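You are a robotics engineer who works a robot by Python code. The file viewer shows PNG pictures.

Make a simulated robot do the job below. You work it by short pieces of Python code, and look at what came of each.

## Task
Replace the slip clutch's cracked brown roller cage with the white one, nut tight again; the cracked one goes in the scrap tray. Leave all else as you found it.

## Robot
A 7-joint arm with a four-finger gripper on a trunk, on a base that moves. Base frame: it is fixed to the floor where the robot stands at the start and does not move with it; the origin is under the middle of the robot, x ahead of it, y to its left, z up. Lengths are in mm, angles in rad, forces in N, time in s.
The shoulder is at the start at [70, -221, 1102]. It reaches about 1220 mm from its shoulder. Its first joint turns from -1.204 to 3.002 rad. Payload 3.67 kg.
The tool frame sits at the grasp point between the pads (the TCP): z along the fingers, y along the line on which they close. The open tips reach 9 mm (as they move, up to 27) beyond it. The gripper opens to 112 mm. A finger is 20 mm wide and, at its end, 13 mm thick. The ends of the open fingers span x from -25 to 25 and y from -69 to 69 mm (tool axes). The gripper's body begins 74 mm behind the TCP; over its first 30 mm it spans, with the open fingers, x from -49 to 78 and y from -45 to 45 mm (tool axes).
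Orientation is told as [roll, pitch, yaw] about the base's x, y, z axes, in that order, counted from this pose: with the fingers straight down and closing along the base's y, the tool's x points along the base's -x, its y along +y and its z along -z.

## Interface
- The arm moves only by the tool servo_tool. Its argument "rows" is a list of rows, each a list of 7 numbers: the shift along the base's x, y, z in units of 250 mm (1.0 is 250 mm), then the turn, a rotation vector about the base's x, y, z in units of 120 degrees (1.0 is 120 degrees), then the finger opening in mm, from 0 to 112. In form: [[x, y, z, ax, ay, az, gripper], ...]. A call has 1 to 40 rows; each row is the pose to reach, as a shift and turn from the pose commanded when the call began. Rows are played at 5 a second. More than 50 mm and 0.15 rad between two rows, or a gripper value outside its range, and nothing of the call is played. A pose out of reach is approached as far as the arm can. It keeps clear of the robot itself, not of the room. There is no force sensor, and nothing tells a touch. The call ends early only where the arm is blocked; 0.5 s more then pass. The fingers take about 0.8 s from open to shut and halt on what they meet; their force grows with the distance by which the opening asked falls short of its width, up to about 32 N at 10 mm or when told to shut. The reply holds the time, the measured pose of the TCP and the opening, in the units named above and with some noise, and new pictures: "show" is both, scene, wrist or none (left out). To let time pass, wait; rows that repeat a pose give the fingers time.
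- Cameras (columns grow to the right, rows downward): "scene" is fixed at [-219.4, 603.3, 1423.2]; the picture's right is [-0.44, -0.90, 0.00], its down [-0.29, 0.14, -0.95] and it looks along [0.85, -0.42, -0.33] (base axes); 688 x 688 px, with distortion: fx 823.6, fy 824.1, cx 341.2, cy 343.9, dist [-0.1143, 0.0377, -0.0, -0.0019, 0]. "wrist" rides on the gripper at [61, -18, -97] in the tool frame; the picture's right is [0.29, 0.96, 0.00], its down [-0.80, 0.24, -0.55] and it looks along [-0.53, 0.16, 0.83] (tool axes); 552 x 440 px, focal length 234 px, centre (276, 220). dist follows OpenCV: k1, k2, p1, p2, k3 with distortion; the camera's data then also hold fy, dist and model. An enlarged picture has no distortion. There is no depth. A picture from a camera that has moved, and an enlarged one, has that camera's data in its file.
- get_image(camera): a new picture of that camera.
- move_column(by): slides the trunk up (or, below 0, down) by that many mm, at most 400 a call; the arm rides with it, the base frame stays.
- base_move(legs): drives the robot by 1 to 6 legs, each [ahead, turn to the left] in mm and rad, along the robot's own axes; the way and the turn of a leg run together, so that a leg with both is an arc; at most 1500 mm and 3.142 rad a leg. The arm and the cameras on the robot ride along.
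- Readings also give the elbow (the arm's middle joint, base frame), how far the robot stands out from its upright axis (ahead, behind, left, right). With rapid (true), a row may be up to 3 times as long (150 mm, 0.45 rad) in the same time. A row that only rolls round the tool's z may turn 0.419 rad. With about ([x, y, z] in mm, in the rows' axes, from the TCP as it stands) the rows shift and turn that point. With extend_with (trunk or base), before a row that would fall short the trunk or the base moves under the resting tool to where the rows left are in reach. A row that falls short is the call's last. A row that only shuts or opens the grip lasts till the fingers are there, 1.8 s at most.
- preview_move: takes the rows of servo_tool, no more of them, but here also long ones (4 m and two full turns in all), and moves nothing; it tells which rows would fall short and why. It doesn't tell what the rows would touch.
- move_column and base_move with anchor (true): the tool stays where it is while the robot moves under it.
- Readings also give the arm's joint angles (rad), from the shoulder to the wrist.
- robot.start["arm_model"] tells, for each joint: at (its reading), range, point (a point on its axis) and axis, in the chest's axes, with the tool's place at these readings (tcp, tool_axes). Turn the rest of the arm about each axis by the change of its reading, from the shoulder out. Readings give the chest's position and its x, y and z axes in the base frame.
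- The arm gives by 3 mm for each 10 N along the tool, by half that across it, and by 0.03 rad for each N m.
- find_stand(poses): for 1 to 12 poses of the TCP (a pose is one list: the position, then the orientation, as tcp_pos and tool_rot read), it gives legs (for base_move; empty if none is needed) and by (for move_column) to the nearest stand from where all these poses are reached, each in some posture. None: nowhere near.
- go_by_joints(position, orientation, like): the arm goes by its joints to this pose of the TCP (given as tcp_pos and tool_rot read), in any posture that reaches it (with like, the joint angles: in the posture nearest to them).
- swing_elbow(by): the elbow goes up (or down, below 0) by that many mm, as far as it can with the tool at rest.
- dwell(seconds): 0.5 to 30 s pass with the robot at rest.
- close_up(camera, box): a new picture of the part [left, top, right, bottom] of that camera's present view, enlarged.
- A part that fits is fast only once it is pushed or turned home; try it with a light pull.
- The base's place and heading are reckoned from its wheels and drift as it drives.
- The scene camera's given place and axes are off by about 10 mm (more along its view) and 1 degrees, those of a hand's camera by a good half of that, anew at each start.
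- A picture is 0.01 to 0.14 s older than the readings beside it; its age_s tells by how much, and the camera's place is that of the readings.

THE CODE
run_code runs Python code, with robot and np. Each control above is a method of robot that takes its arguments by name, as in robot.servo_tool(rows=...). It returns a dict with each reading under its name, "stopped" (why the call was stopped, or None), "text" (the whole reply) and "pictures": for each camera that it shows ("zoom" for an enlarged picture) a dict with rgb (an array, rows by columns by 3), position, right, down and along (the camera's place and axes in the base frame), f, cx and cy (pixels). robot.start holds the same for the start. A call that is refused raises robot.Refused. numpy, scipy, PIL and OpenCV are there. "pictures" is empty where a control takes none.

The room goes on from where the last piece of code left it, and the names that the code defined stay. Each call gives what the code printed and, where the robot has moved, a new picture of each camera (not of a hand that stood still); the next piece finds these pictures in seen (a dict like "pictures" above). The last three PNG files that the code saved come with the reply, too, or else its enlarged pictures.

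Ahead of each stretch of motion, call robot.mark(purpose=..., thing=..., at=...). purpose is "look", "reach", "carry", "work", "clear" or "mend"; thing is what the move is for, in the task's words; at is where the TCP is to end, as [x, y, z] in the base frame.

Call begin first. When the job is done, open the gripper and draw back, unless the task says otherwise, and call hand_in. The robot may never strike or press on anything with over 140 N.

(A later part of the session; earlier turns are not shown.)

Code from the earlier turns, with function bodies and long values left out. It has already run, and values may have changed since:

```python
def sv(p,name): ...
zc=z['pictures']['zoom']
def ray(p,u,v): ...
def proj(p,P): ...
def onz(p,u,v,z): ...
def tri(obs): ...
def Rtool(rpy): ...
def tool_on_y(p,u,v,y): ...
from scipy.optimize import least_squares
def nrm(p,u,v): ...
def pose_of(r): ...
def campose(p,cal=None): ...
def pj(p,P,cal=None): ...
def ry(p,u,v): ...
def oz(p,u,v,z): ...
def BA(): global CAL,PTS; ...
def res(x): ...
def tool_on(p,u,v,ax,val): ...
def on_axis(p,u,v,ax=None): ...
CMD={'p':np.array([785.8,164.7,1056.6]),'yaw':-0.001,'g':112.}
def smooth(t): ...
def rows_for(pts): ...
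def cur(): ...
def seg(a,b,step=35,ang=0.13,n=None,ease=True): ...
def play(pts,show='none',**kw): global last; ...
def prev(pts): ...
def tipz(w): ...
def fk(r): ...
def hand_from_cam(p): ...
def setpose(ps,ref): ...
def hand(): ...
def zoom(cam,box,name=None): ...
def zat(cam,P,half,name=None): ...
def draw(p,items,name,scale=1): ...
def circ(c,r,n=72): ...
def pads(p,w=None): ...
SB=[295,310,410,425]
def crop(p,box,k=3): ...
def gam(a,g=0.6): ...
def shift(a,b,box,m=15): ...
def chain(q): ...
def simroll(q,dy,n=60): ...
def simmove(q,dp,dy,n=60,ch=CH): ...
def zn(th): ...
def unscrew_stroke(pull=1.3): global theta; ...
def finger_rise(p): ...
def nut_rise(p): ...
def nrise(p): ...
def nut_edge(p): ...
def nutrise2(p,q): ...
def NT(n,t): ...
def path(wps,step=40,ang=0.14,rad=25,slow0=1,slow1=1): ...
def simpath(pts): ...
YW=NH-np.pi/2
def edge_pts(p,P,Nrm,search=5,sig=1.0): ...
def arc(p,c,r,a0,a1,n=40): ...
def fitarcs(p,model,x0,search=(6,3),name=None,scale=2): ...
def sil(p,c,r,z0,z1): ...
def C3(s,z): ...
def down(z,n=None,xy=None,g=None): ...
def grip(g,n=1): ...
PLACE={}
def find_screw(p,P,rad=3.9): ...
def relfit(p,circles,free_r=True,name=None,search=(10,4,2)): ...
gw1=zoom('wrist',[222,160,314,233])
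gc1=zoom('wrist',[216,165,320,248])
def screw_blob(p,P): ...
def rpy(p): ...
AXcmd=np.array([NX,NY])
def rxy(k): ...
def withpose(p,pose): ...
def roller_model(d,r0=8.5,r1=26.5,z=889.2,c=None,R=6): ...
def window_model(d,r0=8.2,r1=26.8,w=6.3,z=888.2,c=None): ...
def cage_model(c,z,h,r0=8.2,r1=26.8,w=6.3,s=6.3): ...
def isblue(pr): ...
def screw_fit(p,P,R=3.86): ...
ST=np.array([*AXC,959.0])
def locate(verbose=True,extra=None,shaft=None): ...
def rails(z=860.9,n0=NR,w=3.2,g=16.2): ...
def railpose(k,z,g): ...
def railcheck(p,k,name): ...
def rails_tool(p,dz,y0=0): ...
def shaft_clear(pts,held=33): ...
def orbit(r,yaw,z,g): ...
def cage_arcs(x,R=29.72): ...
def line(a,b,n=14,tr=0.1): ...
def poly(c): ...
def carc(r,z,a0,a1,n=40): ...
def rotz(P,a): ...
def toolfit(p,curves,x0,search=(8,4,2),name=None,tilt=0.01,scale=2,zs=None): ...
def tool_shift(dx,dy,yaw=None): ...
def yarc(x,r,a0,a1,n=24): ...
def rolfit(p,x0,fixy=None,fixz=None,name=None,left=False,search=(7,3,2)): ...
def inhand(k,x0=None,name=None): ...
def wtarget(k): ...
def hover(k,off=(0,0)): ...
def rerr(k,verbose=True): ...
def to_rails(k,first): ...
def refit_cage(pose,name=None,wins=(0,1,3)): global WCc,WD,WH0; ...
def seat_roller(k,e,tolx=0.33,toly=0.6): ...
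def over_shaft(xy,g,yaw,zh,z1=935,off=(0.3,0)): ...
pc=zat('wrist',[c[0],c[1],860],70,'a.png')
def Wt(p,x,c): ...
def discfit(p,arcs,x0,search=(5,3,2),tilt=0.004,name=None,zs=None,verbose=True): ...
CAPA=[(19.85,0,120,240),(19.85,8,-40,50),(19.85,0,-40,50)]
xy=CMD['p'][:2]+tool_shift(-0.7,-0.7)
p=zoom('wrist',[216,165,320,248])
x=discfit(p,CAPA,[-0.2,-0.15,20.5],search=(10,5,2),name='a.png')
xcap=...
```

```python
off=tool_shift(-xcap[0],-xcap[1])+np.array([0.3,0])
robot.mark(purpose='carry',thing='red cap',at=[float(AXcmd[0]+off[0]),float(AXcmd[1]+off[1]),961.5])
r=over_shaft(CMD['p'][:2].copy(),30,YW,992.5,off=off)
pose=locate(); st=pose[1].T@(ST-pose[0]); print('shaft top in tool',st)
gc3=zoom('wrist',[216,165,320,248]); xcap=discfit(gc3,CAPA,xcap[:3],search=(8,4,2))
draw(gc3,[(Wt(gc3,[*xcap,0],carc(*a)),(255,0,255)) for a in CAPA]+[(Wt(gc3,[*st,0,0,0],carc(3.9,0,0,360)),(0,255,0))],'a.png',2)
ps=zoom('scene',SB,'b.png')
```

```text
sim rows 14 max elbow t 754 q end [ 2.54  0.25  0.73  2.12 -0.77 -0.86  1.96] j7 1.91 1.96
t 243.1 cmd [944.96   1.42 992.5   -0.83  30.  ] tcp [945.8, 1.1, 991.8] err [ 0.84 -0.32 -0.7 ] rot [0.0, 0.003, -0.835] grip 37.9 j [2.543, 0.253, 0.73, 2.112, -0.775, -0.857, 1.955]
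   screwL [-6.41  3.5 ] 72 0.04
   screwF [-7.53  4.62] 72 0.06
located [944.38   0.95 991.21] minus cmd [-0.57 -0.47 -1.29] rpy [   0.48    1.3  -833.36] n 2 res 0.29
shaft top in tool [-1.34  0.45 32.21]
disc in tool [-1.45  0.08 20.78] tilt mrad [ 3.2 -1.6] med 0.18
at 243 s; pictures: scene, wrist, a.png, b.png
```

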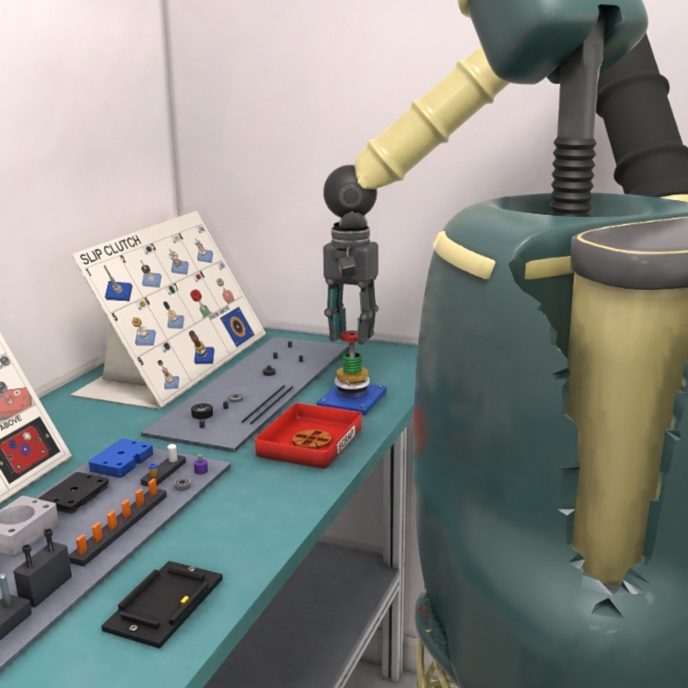

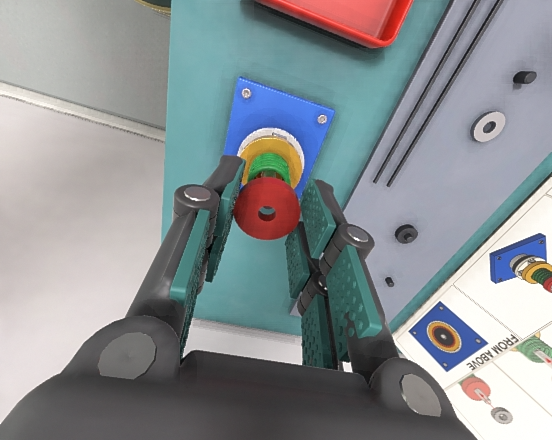

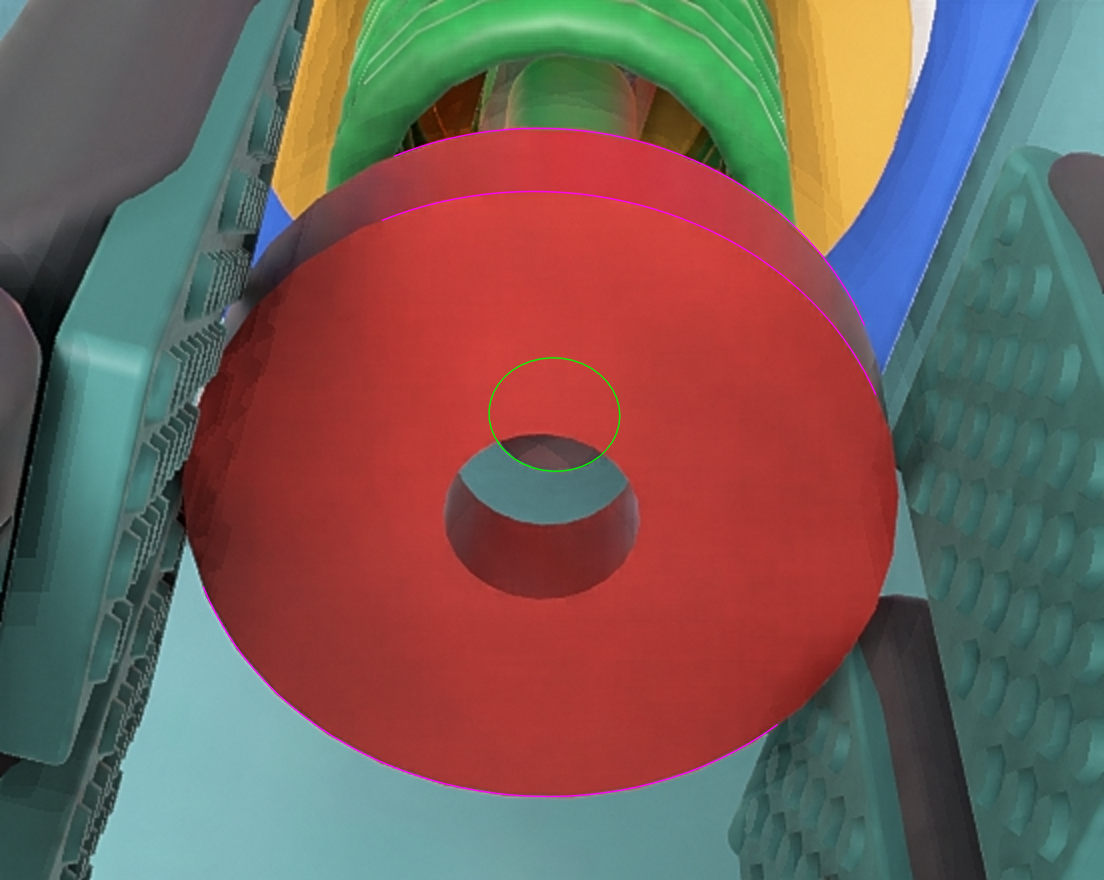

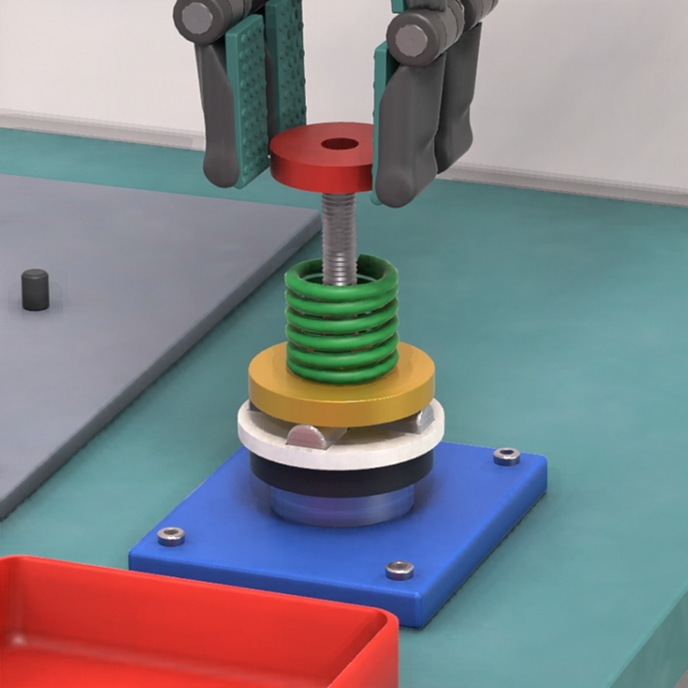

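```python
from PIL import Image, ImageDraw
def cropdraw(p,box,curves,name,s=8,g=0.7):
    im=Image.fromarray((255*(p['rgb']/255.)**g).astype(np.uint8)).crop(box).resize(((box[2]-box[0])*s,(box[3]-box[1])*s),Image.BICUBIC)
    d=ImageDraw.Draw(im)
    for P,c in curves:
        uv=(pj(p,P)-np.array(box[:2]))*s
        for u in uv: d.ellipse([u[0]-1,u[1]-1,u[0]+1,u[1]+1],fill=c)
    im.save(name)
cropdraw(gc3,[210,170,335,310],[(Wt(gc3,[*st,0,0,0],carc(3.9,0,0,360)),(0,255,0)),(Wt(gc3,[*st,0,0,0],carc(5,1.1,0,360)),(255,255,0)),(Wt(gc3,[*xcap,0],carc(5.5,0,0,360)),(0,255,255)),(Wt(gc3,[*xcap,0],carc(5.5,8,0,360)),(0,0,255))],'a.png',7)
```

```text
at 243 s; pictures: a.png
```

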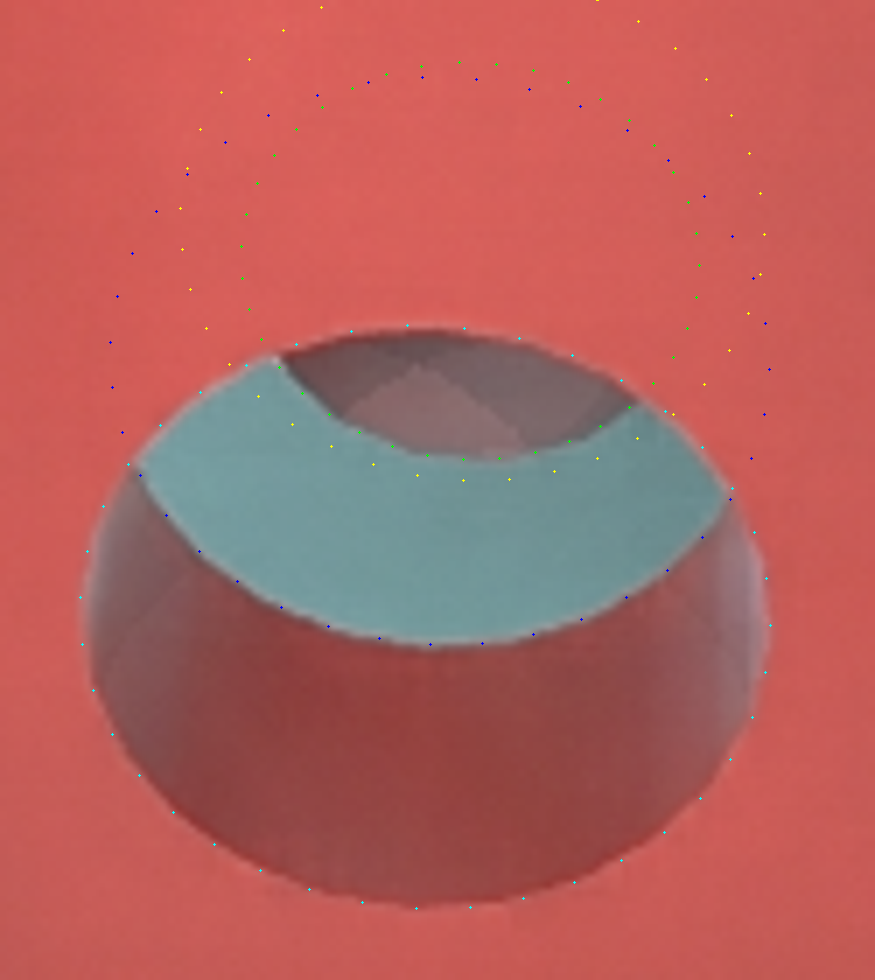

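```python
xy=CMD['p'][:2]+tool_shift(0.1,0.33)
robot.mark(purpose='carry',thing='red cap',at=[float(xy[0]),float(xy[1]),961.8])
r=play(path([[*xy,990.5,YW,30],[*xy,985,YW,30]],rad=1,slow0=2,slow1=2.5))
p=zoom('wrist',[216,165,320,248]); x=discfit(p,CAPA,xcap[:3],search=(8,4,2),tilt=0.05,name='a.png')
pose=locate(); st=pose[1].T@(ST-pose[0]); print('shaft top in tool',st)
ps=zoom('scene',SB,'b.png')
```

```text
t 244.0 cmd [945.13   1.72 985.    -0.83  30.  ] tcp [945.6, 1.9, 984.4] err [ 0.47  0.18 -0.6 ] rot [0.0, 0.003, -0.833] grip 37.9 j [2.534, 0.244, 0.723, 2.114, -0.78, -0.841, 1.958]
disc in tool [-1.45  0.08 20.79] tilt mrad [ 3.6 -1.8] med 0.17
   screwL [-6.39 -8.06] 72 0.02
   screwF [-7.71 -8.6 ] 71 0.06
located [945.83   1.36 983.8 ] minus cmd [ 0.7  -0.35 -1.2 ] rpy [  -0.17    2.26 -832.48] n 2 res 0.07
shaft top in tool [-0.68 -0.88 24.8 ]
at 244 s; pictures: scene, wrist, a.png, b.png
```

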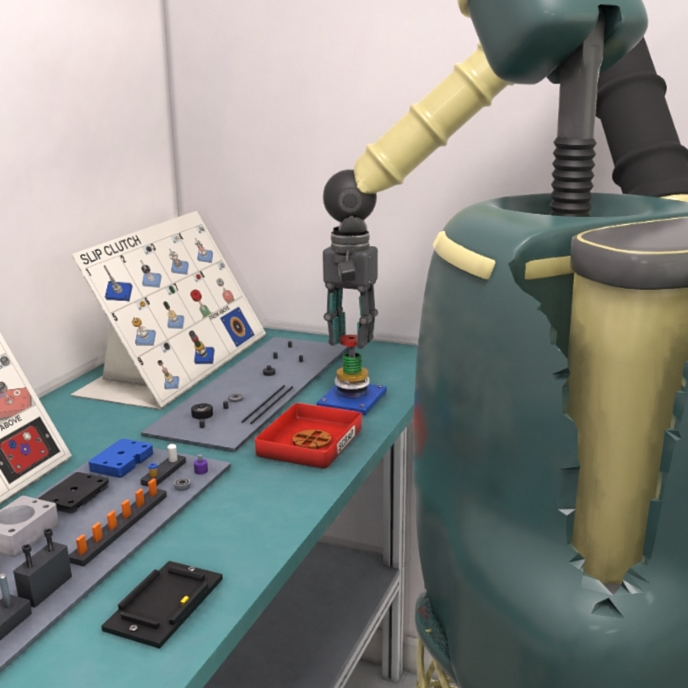

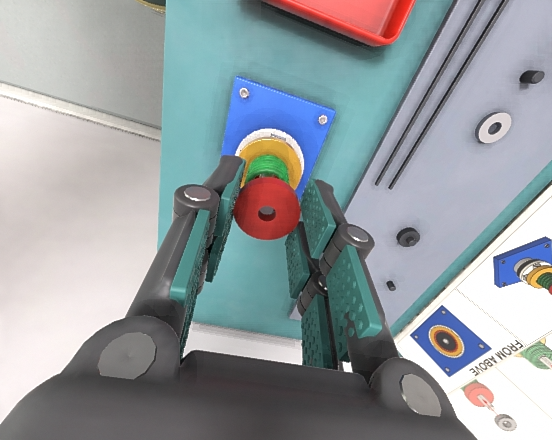

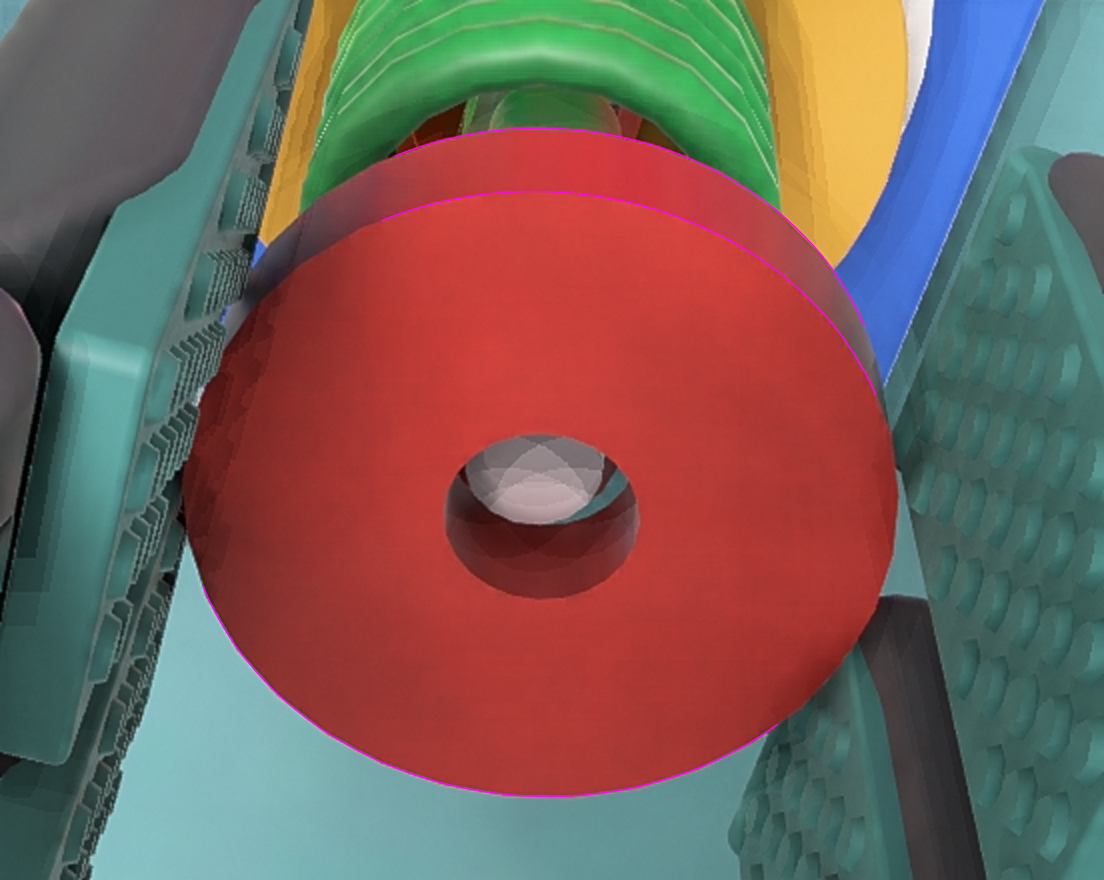

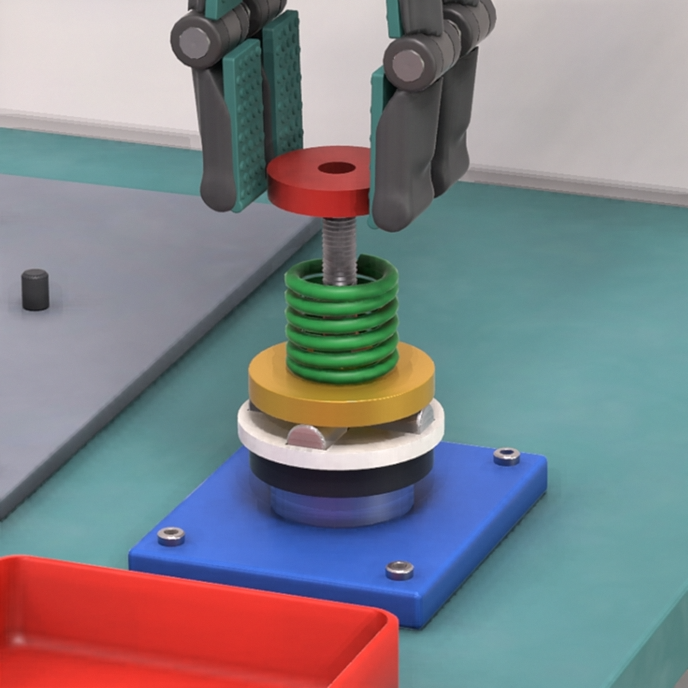

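```python
xy=CMD['p'][:2]+tool_shift(0.55,-0.7)
robot.mark(purpose='carry',thing='red cap',at=[float(xy[0]),float(xy[1]),962.2])
r=play(path([[*xy,980,YW,30],[*xy,962.2,YW,30]],rad=2,slow0=1.5,slow1=2))
p=zoom('wrist',[216,165,320,248]); x=discfit(p,CAPA,xcap[:3],search=(8,4,2),tilt=0.05,name='a.png')
pose=locate(); st=pose[1].T@(ST-pose[0]); print('shaft top in tool',st,'cap bottom z',pose[0][2]-x[2]-8)
ps=zoom('scene',SB,'b.png'); sv(zc,'c.png')
```

```text
t 245.4 cmd [944.24   1.65 962.2   -0.83  30.  ] tcp [945.7, 1.8, 962.2] err [1.46 0.15 0.  ] rot [0.001, 0.001, -0.835] grip 37.9 j [2.515, 0.225, 0.702, 2.128, -0.806, -0.796, 1.979]
disc in tool [-1.47  0.09 20.81] tilt mrad [ 3.51 -2.08] med 0.19
   screwL [ 1.24 -2.71] 72 0.04
   screwF [-0.94 -3.42] 69 0.07
located [944.11   0.91 961.29] minus cmd [-0.13 -0.74 -0.91] rpy [   2.65   -0.17 -833.23] n 2 res 0.07
shaft top in tool [-1.45  0.68  2.29] cap bottom z 932.4856943712801
at 245 s; pictures: scene, wrist, a.png, b.png, c.png
```

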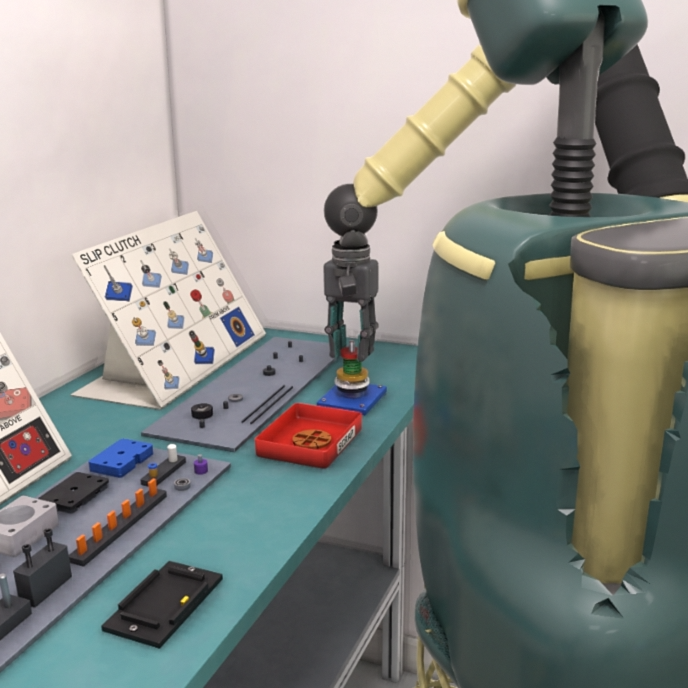

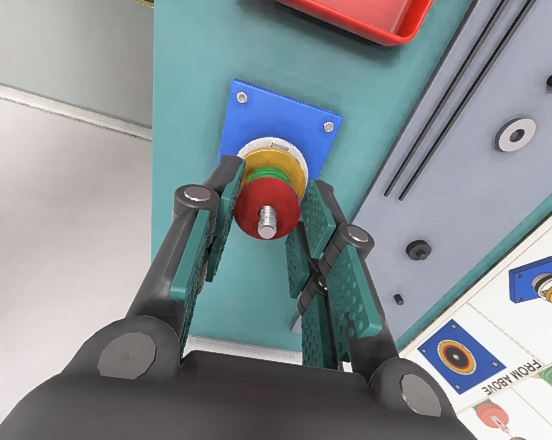

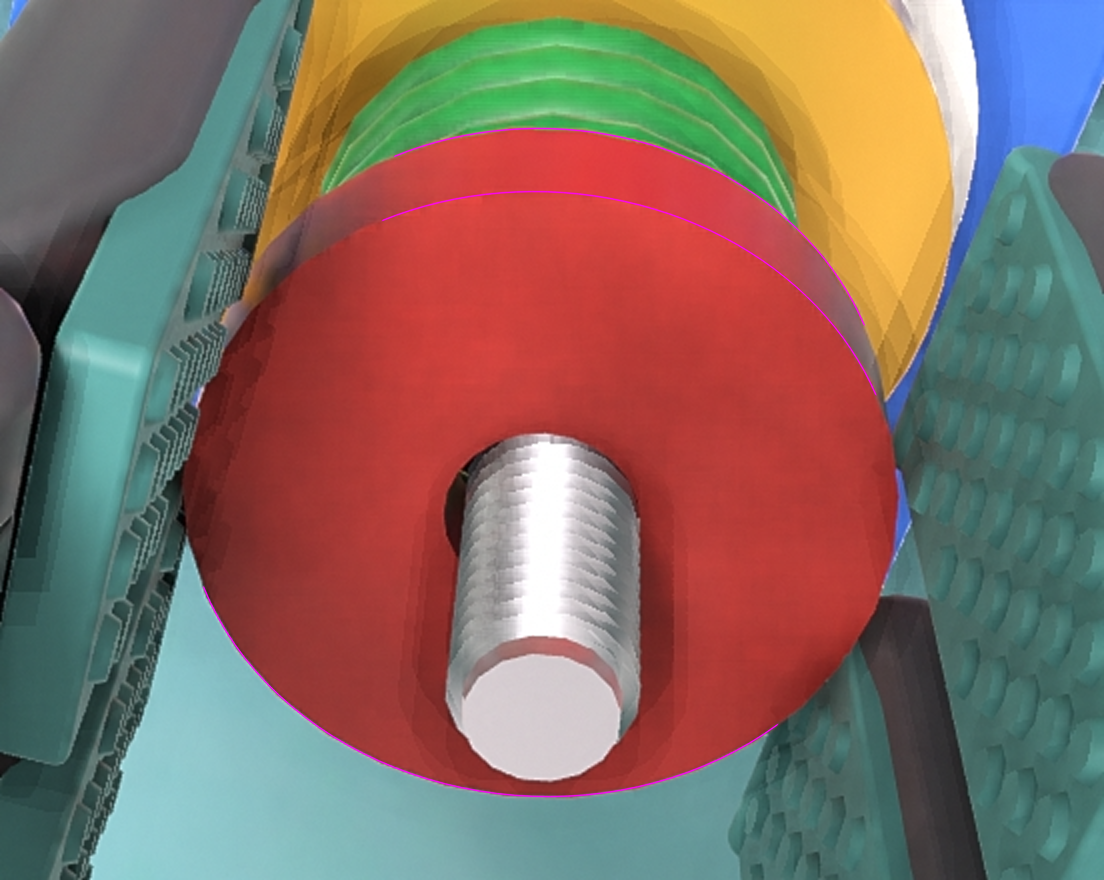

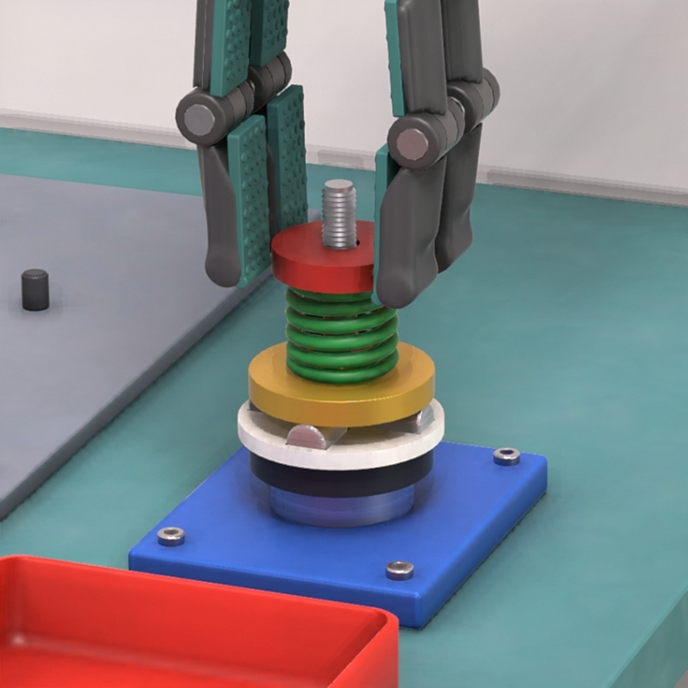

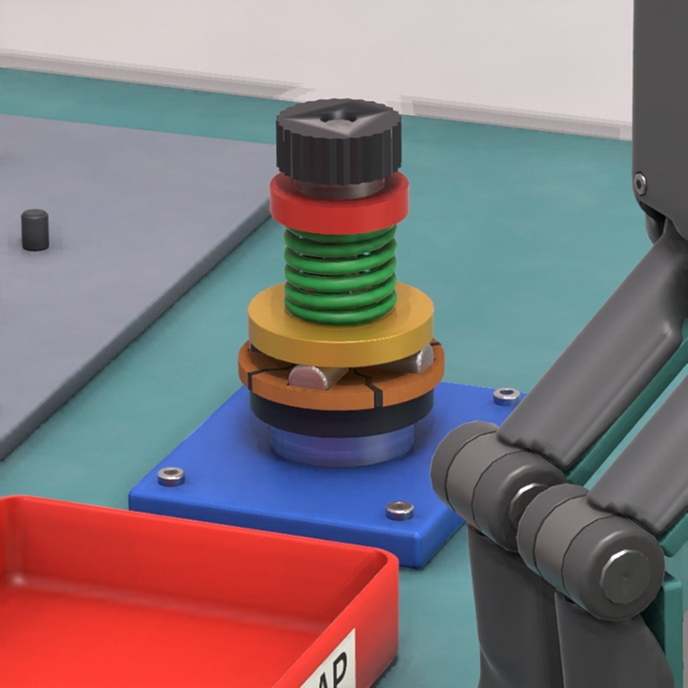

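```python
p0=cur()
robot.mark(purpose='clear',thing='red cap',at=[float(p0[0]),float(p0[1]),1004.])
r=play(grip(50))
c=PLACE['washer']
robot.mark(purpose='reach',thing='washer',at=[float(c[0]),float(c[1]),float(c[2])])
d=(c[:2]-p0[:2])/np.linalg.norm(c[:2]-p0[:2])
pts=path([[p0[0],p0[1],1006,YW,50],[*(p0[:2]+60*d),1004,YW,46],[c[0],c[1],935,YW,36],[c[0],c[1],c[2]+13,YW,36]],rad=22,slow0=1.2,slow1=1.2)
simpath(pts)
r=play(pts)
pw=zoom('wrist',[222,150,314,223],'a.png')
WA=[(12.9,0,100,260),(12.9,5,-50,50),(12.9,0,-50,50)]
draw(pw,[(Wt(pw,[0,0,36,0,0,0],carc(*a)),(255,0,255)) for a in WA],'a.png',2)
draw(gw1,[(Wt(gw1,[0,0,23.7,0,0,0],carc(*a)),(255,0,255)) for a in WA],'c.png',2)
ps=zoom('scene',SB,'b.png')
```

```text
t 245.9 cmd [944.24   1.65 962.2   -0.83  50.  ] tcp [943.8, 0.7, 961.7] err [-0.44 -0.95 -0.5 ] rot [0.001, 0.001, -0.835] grip 50.4 j [2.515, 0.223, 0.702, 2.129, -0.808, -0.796, 1.981]
sim rows 14 max elbow t 753 q end [ 2.28 -0.09  0.79  1.72 -0.73 -0.84  2.  ] j7 1.95 2.0
t 249.2 cmd [1028.45  186.16  898.1    -0.83   36.  ] tcp [1029.2, 185.9, 897.1] err [ 0.75 -0.26 -1.  ] rot [0.0, 0.003, -0.833] grip 35.9 j [2.279, -0.093, 0.787, 1.712, -0.723, -0.843, 1.991]
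at 249 s; pictures: scene, wrist, a.png, c.png, b.png
```

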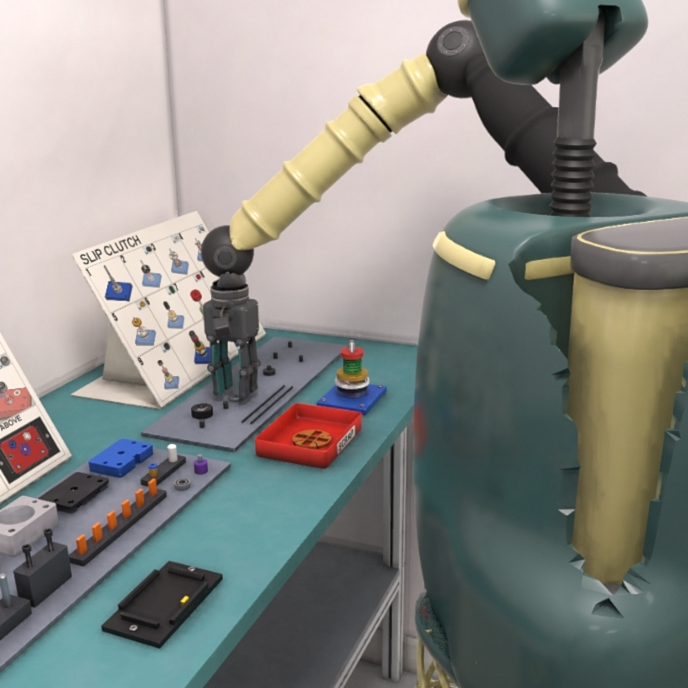

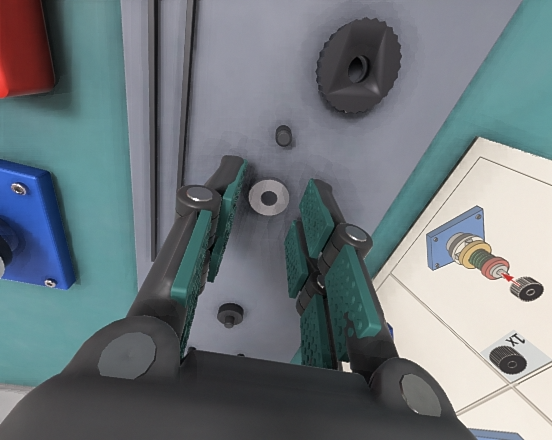

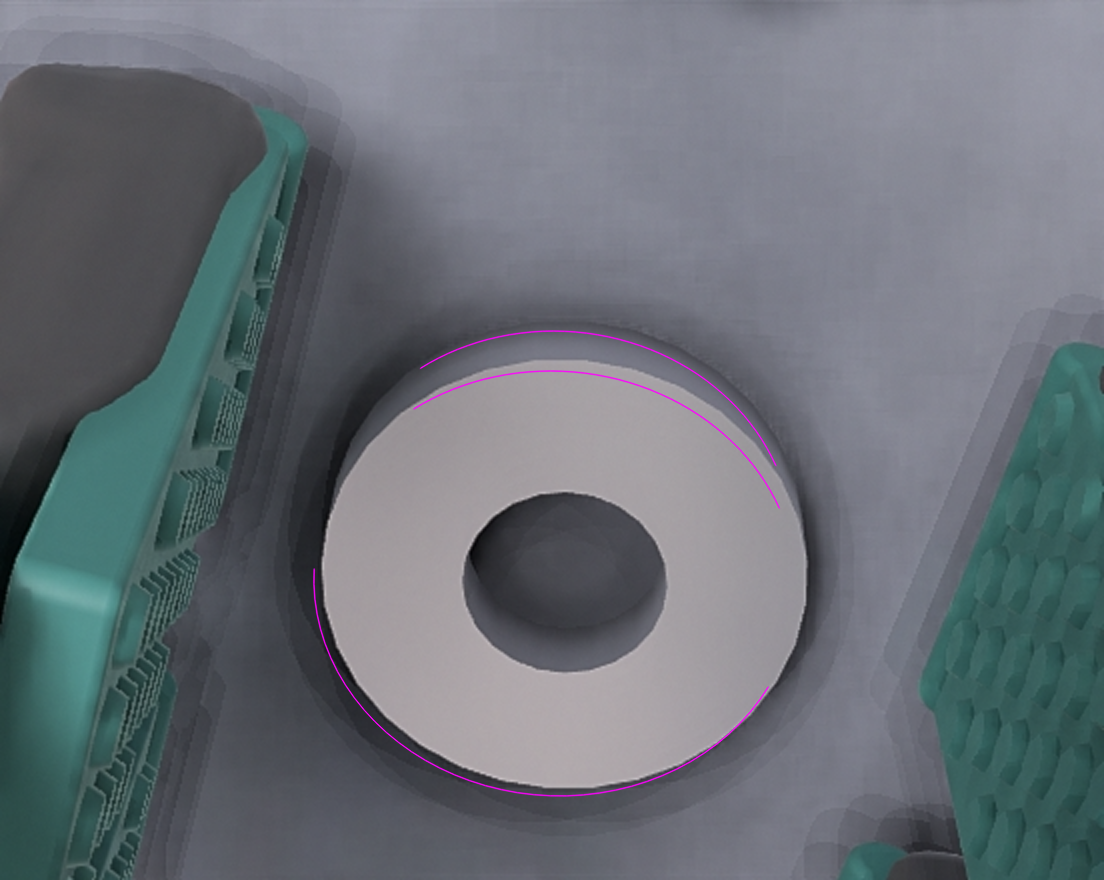

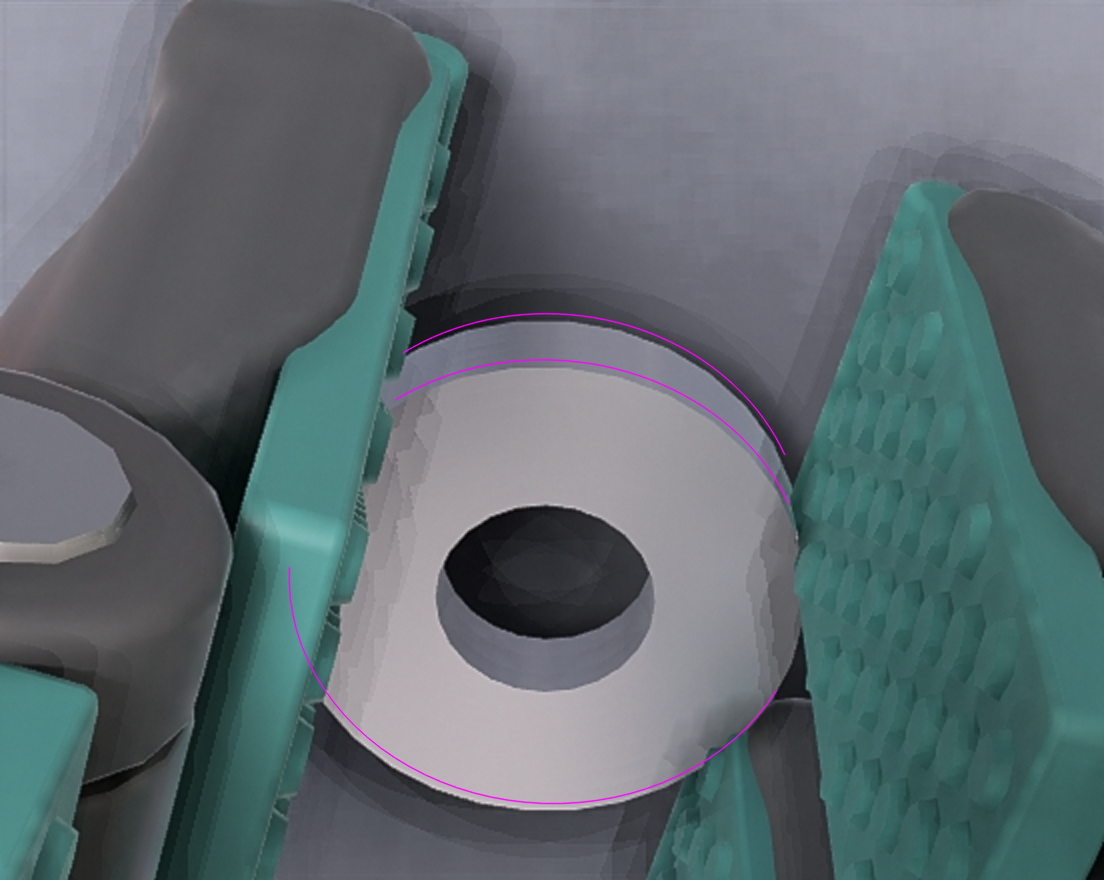

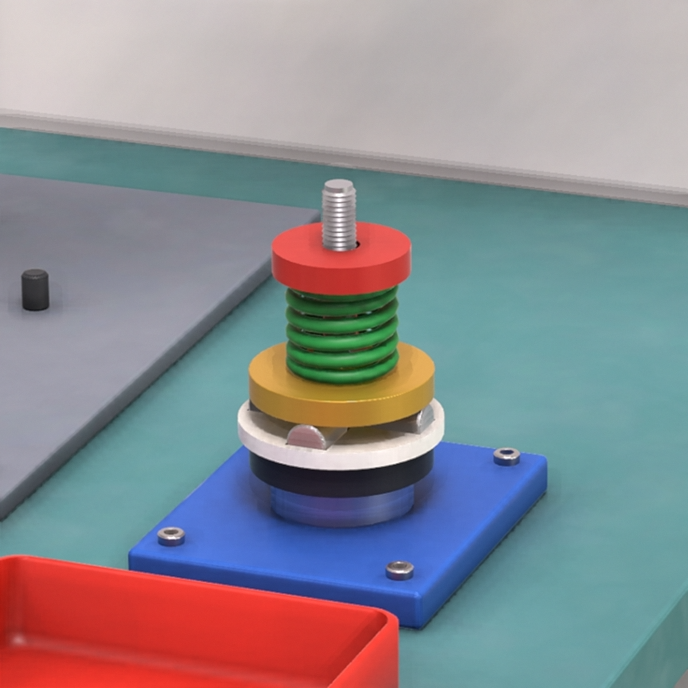

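```python
xw=discfit(pw,[(12.9,0,0,360),(5.45,0,0,360)],[0.4,0.3,36],search=(6,3,2),name='a.png')
WA=[(12.9,0,130,230),(12.9,5,-30,50),(12.9,0,-30,50),(5.45,0,0,360)]
xr=discfit(gw1,WA,[-0.4,0,23.7],search=(6,3,2),name='b.png')
print(pw['tp'])
```

```text
disc in tool [ 0.85  0.29 35.69] tilt mrad [ 1.74 -1.05] med 0.22
disc in tool [-0.21 -0.08 23.28] tilt mrad [11.43 -0.04] med 0.16
[1028.72  185.93  897.27]
at 249 s; pictures: a.png, b.png
```

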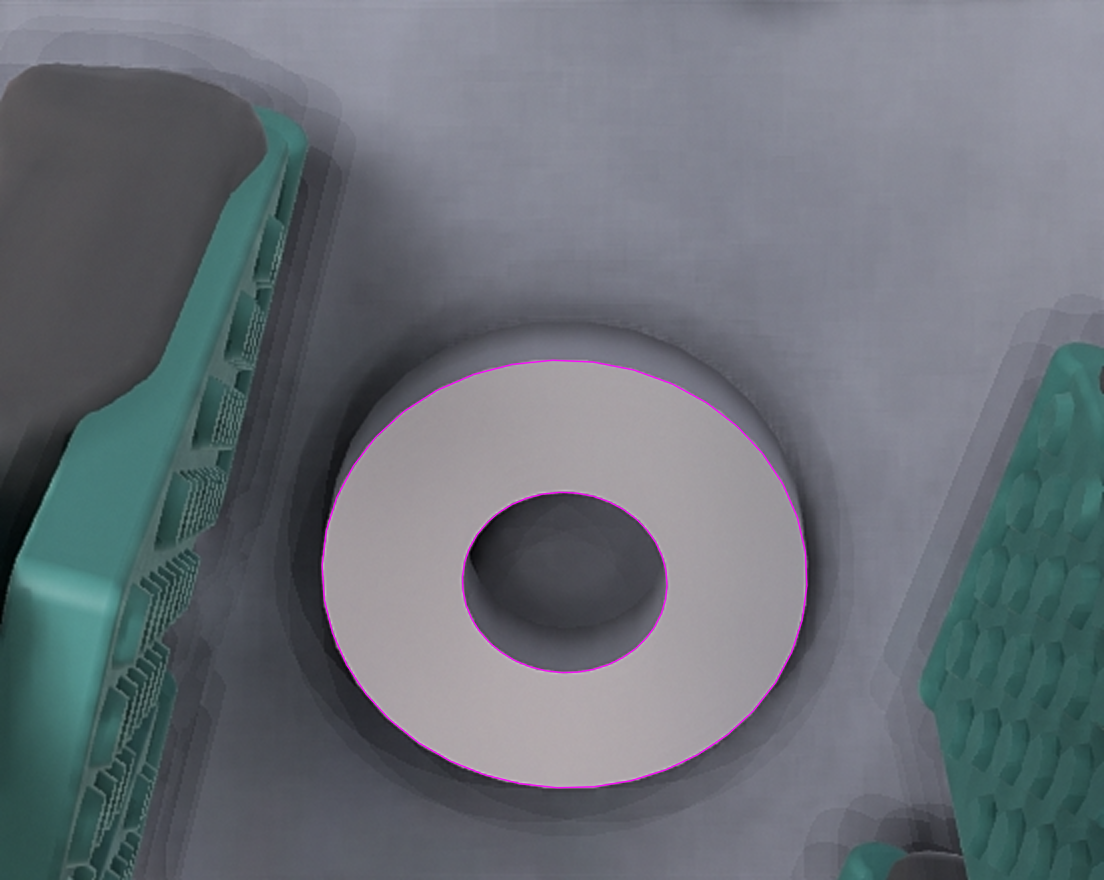

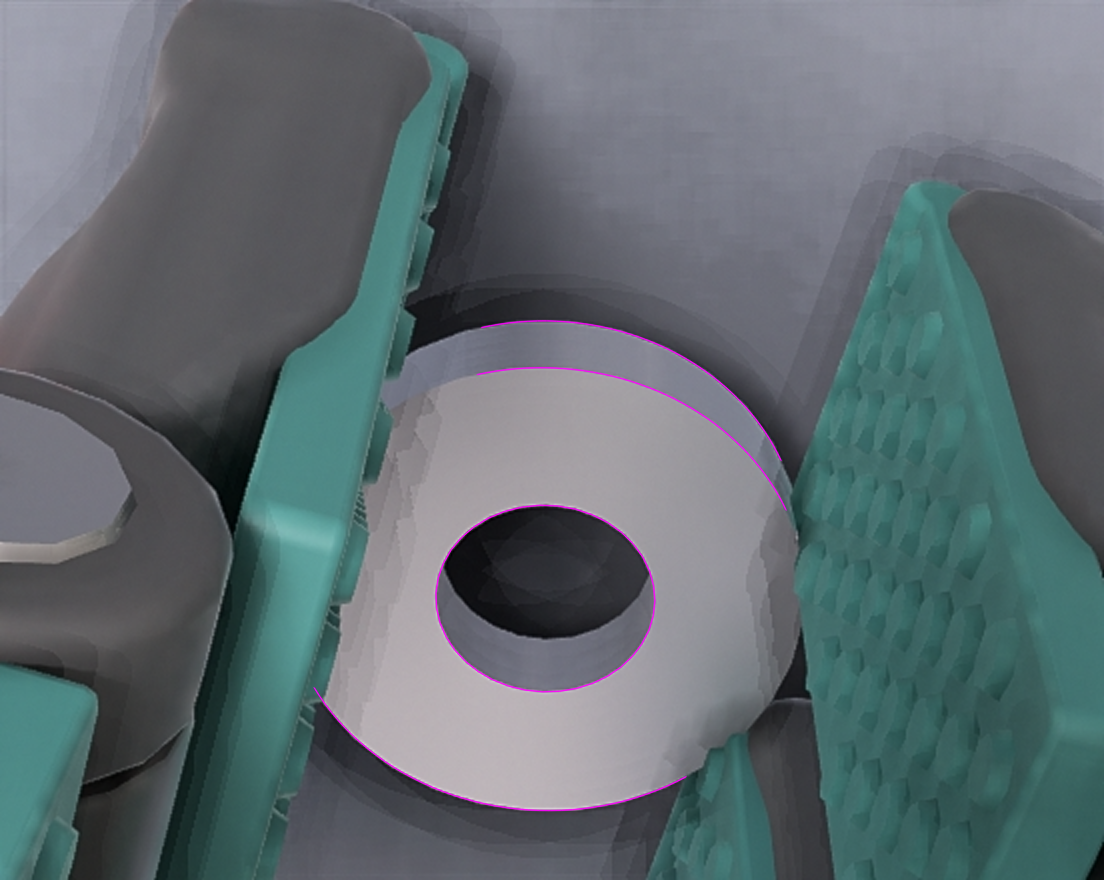

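```python
xy=CMD['p'][:2]+tool_shift(0.9,0.3)
robot.mark(purpose='reach',thing='washer',at=[float(xy[0]),float(xy[1]),885.3])
r=play(down(885.3,xy=xy,g=33))
p=zoom('wrist',[222,160,314,233]); x=discfit(p,[(12.9,0,-60,240),(5.45,0,0,360)],[-0.2,-0.1,23.3],search=(10,5,2),name='a.png')
if 22.3<x[2]<24.0 and abs(x[0])<1.5:
    r=play(grip(16))
    gw2=zoom('wrist',[222,160,314,233]); xw=discfit(gw2,WA,x[:3],search=(10,5,2),tilt=0.03,name='b.png')
```

```text
t 250.1 cmd [1028.06  187.02  885.3    -0.83   33.  ] tcp [1029.2, 186.2, 884.7] err [ 1.14 -0.82 -0.6 ] rot [0.0, 0.005, -0.833] grip 33.2 j [2.264, -0.099, 0.782, 1.714, -0.735, -0.829, 2.0]
disc in tool [-0.57 -0.31 24.08] tilt mrad [ 1.65 -1.88] med 0.2
at 250 s; pictures: scene, wrist, a.png
```

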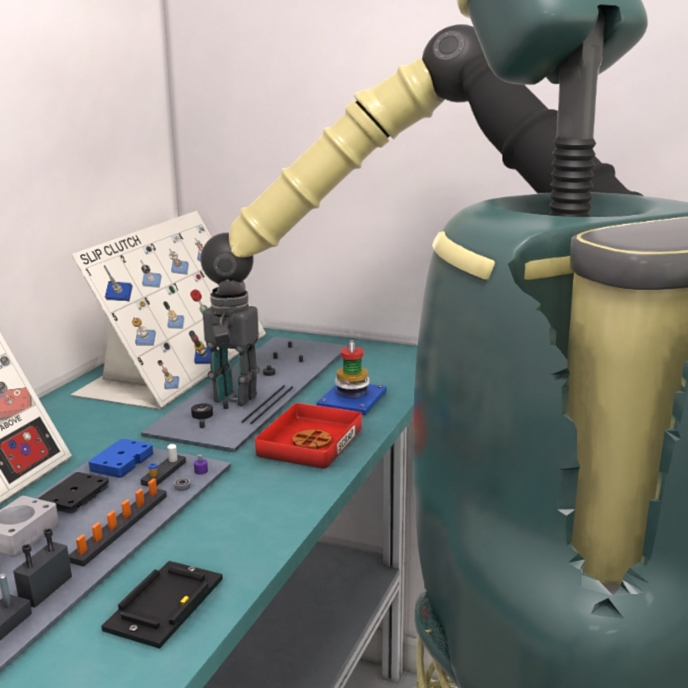

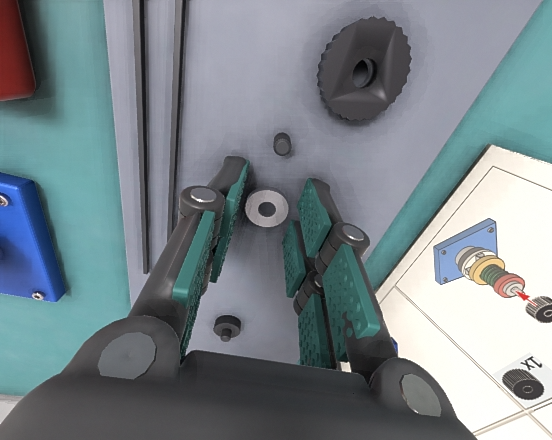

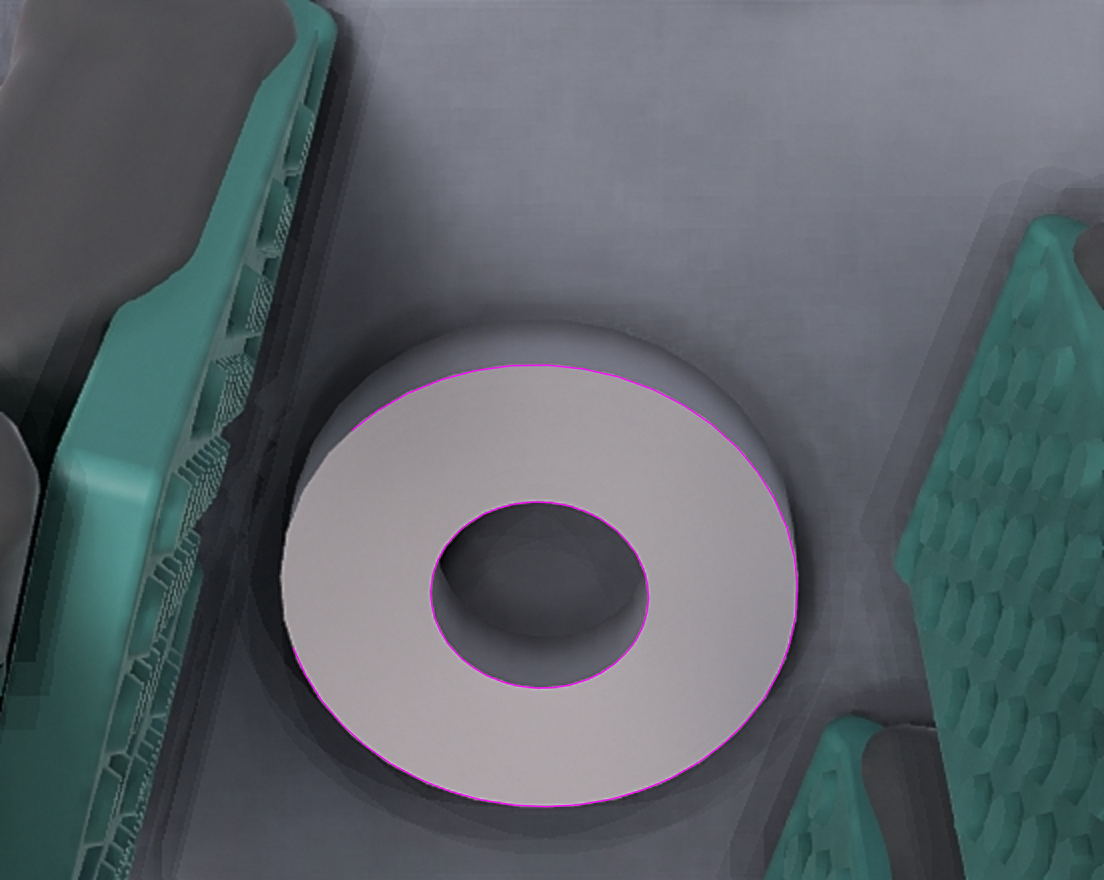

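```python
b=cur(); b[2]=884.7; b[4]=16
r=play([b])
gw2=zoom('wrist',[222,160,314,233]); xw=discfit(gw2,WA,[-0.4,-0.1,23.4],search=(10,5,2),tilt=0.03,name='b.png')
```

```text
t 250.9 cmd [1028.06  187.02  884.7    -0.83   16.  ] tcp [1029.3, 186.0, 884.8] err [ 1.24 -1.02  0.1 ] rot [0.0, 0.005, -0.833] grip 22.1 j [2.264, -0.099, 0.782, 1.714, -0.735, -0.829, 2.0]
disc in tool [-1.81  0.25 26.18] tilt mrad [ 11.34 -49.49] med 0.43
at 251 s; pictures: scene, wrist, b.png
```

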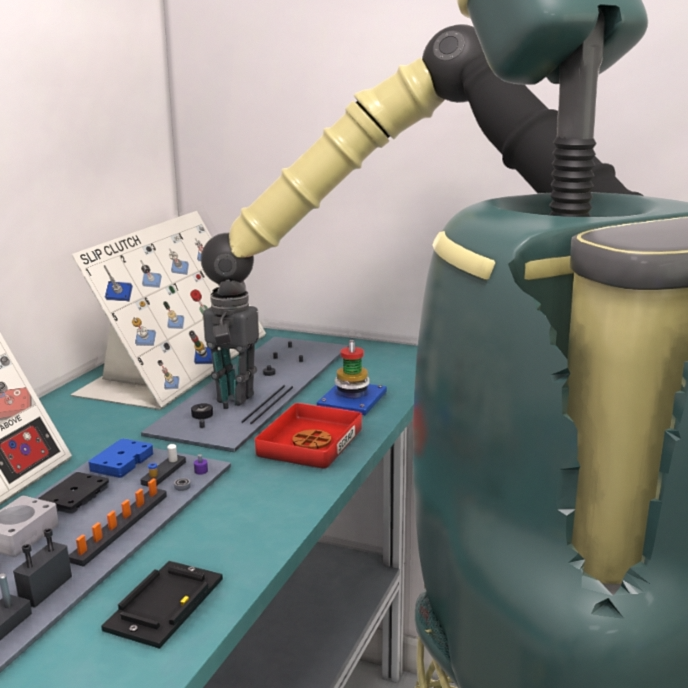

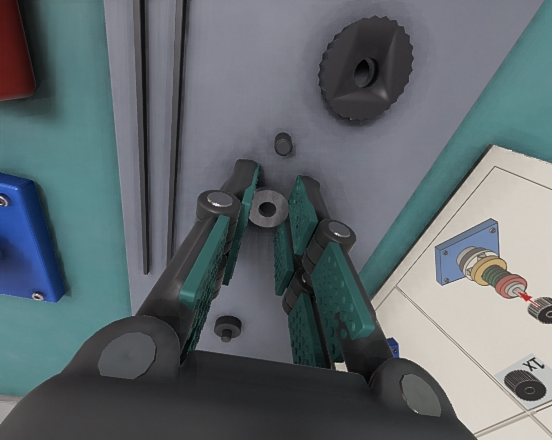

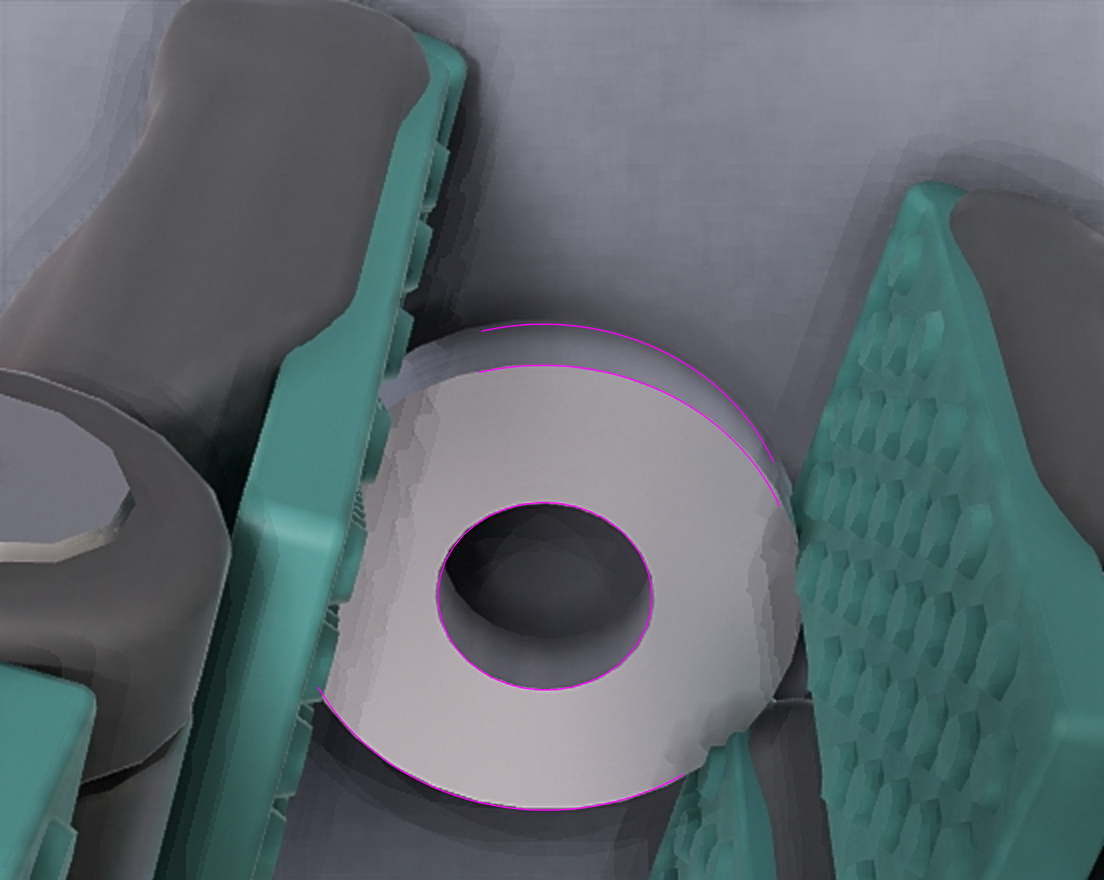

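```python
WT=[(12.9,0,130,230),(12.9,0,-30,60),(5.45,0,0,360)]
xw=discfit(gw2,WT,[-0.4,-0.1,23.6],search=(4,2),tilt=0.004)
off=tool_shift(-xw[0],-xw[1])+np.array([0.0,0])
robot.mark(purpose='carry',thing='washer',at=[float(AXcmd[0]+off[0]),float(AXcmd[1]+off[1]),970.3])
r=over_shaft(CMD['p'][:2].copy(),16,YW,992.3,off=off)
pose=locate(); st=pose[1].T@(ST-pose[0]); print('shaft top in tool',st)
gw3=zoom('wrist',[222,160,314,233]); xw=discfit(gw3,WT,xw[:3],search=(8,4,2))
draw(gw3,[(Wt(gw3,[*xw,0],carc(*a)),(255,0,255)) for a in WT]+[(Wt(gw3,[*st,0,0,0],carc(3.9,0,0,360)),(0,255,0))],'a.png',2)
ps=zoom('scene',SB,'b.png')
```

```text
disc in tool [-0.34 -0.08 23.68] tilt mrad [ 4.27 -6.32] med 0.17
sim rows 15 max elbow t 754 q end [ 2.54  0.25  0.73  2.12 -0.77 -0.86  1.95] j7 1.94 2.0
t 254.3 cmd [945.53   0.71 992.3   -0.83  16.  ] tcp [946.1, 0.8, 990.5] err [ 0.57  0.09 -1.8 ] rot [-0.002, 0.001, -0.833] grip 22.1 j [2.539, 0.25, 0.728, 2.11, -0.777, -0.857, 1.955]
   screwL [-1.79 -5.08] 72 0.04
   screwF [-3.32 -4.49] 68 0.06
   screwR [-3.29 -2.66] 19 0.02
located [945.64   0.82 989.8 ] minus cmd [ 0.11  0.11 -2.5 ] rpy [  -2.56    0.64 -831.98] n 2 res 0.37
shaft top in tool [-0.38 -0.3  30.8 ]
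disc in tool [-0.31 -0.06 23.62] tilt mrad [ 2.77 -3.68] med 0.16
at 254 s; pictures: scene, wrist, a.png, b.png
```

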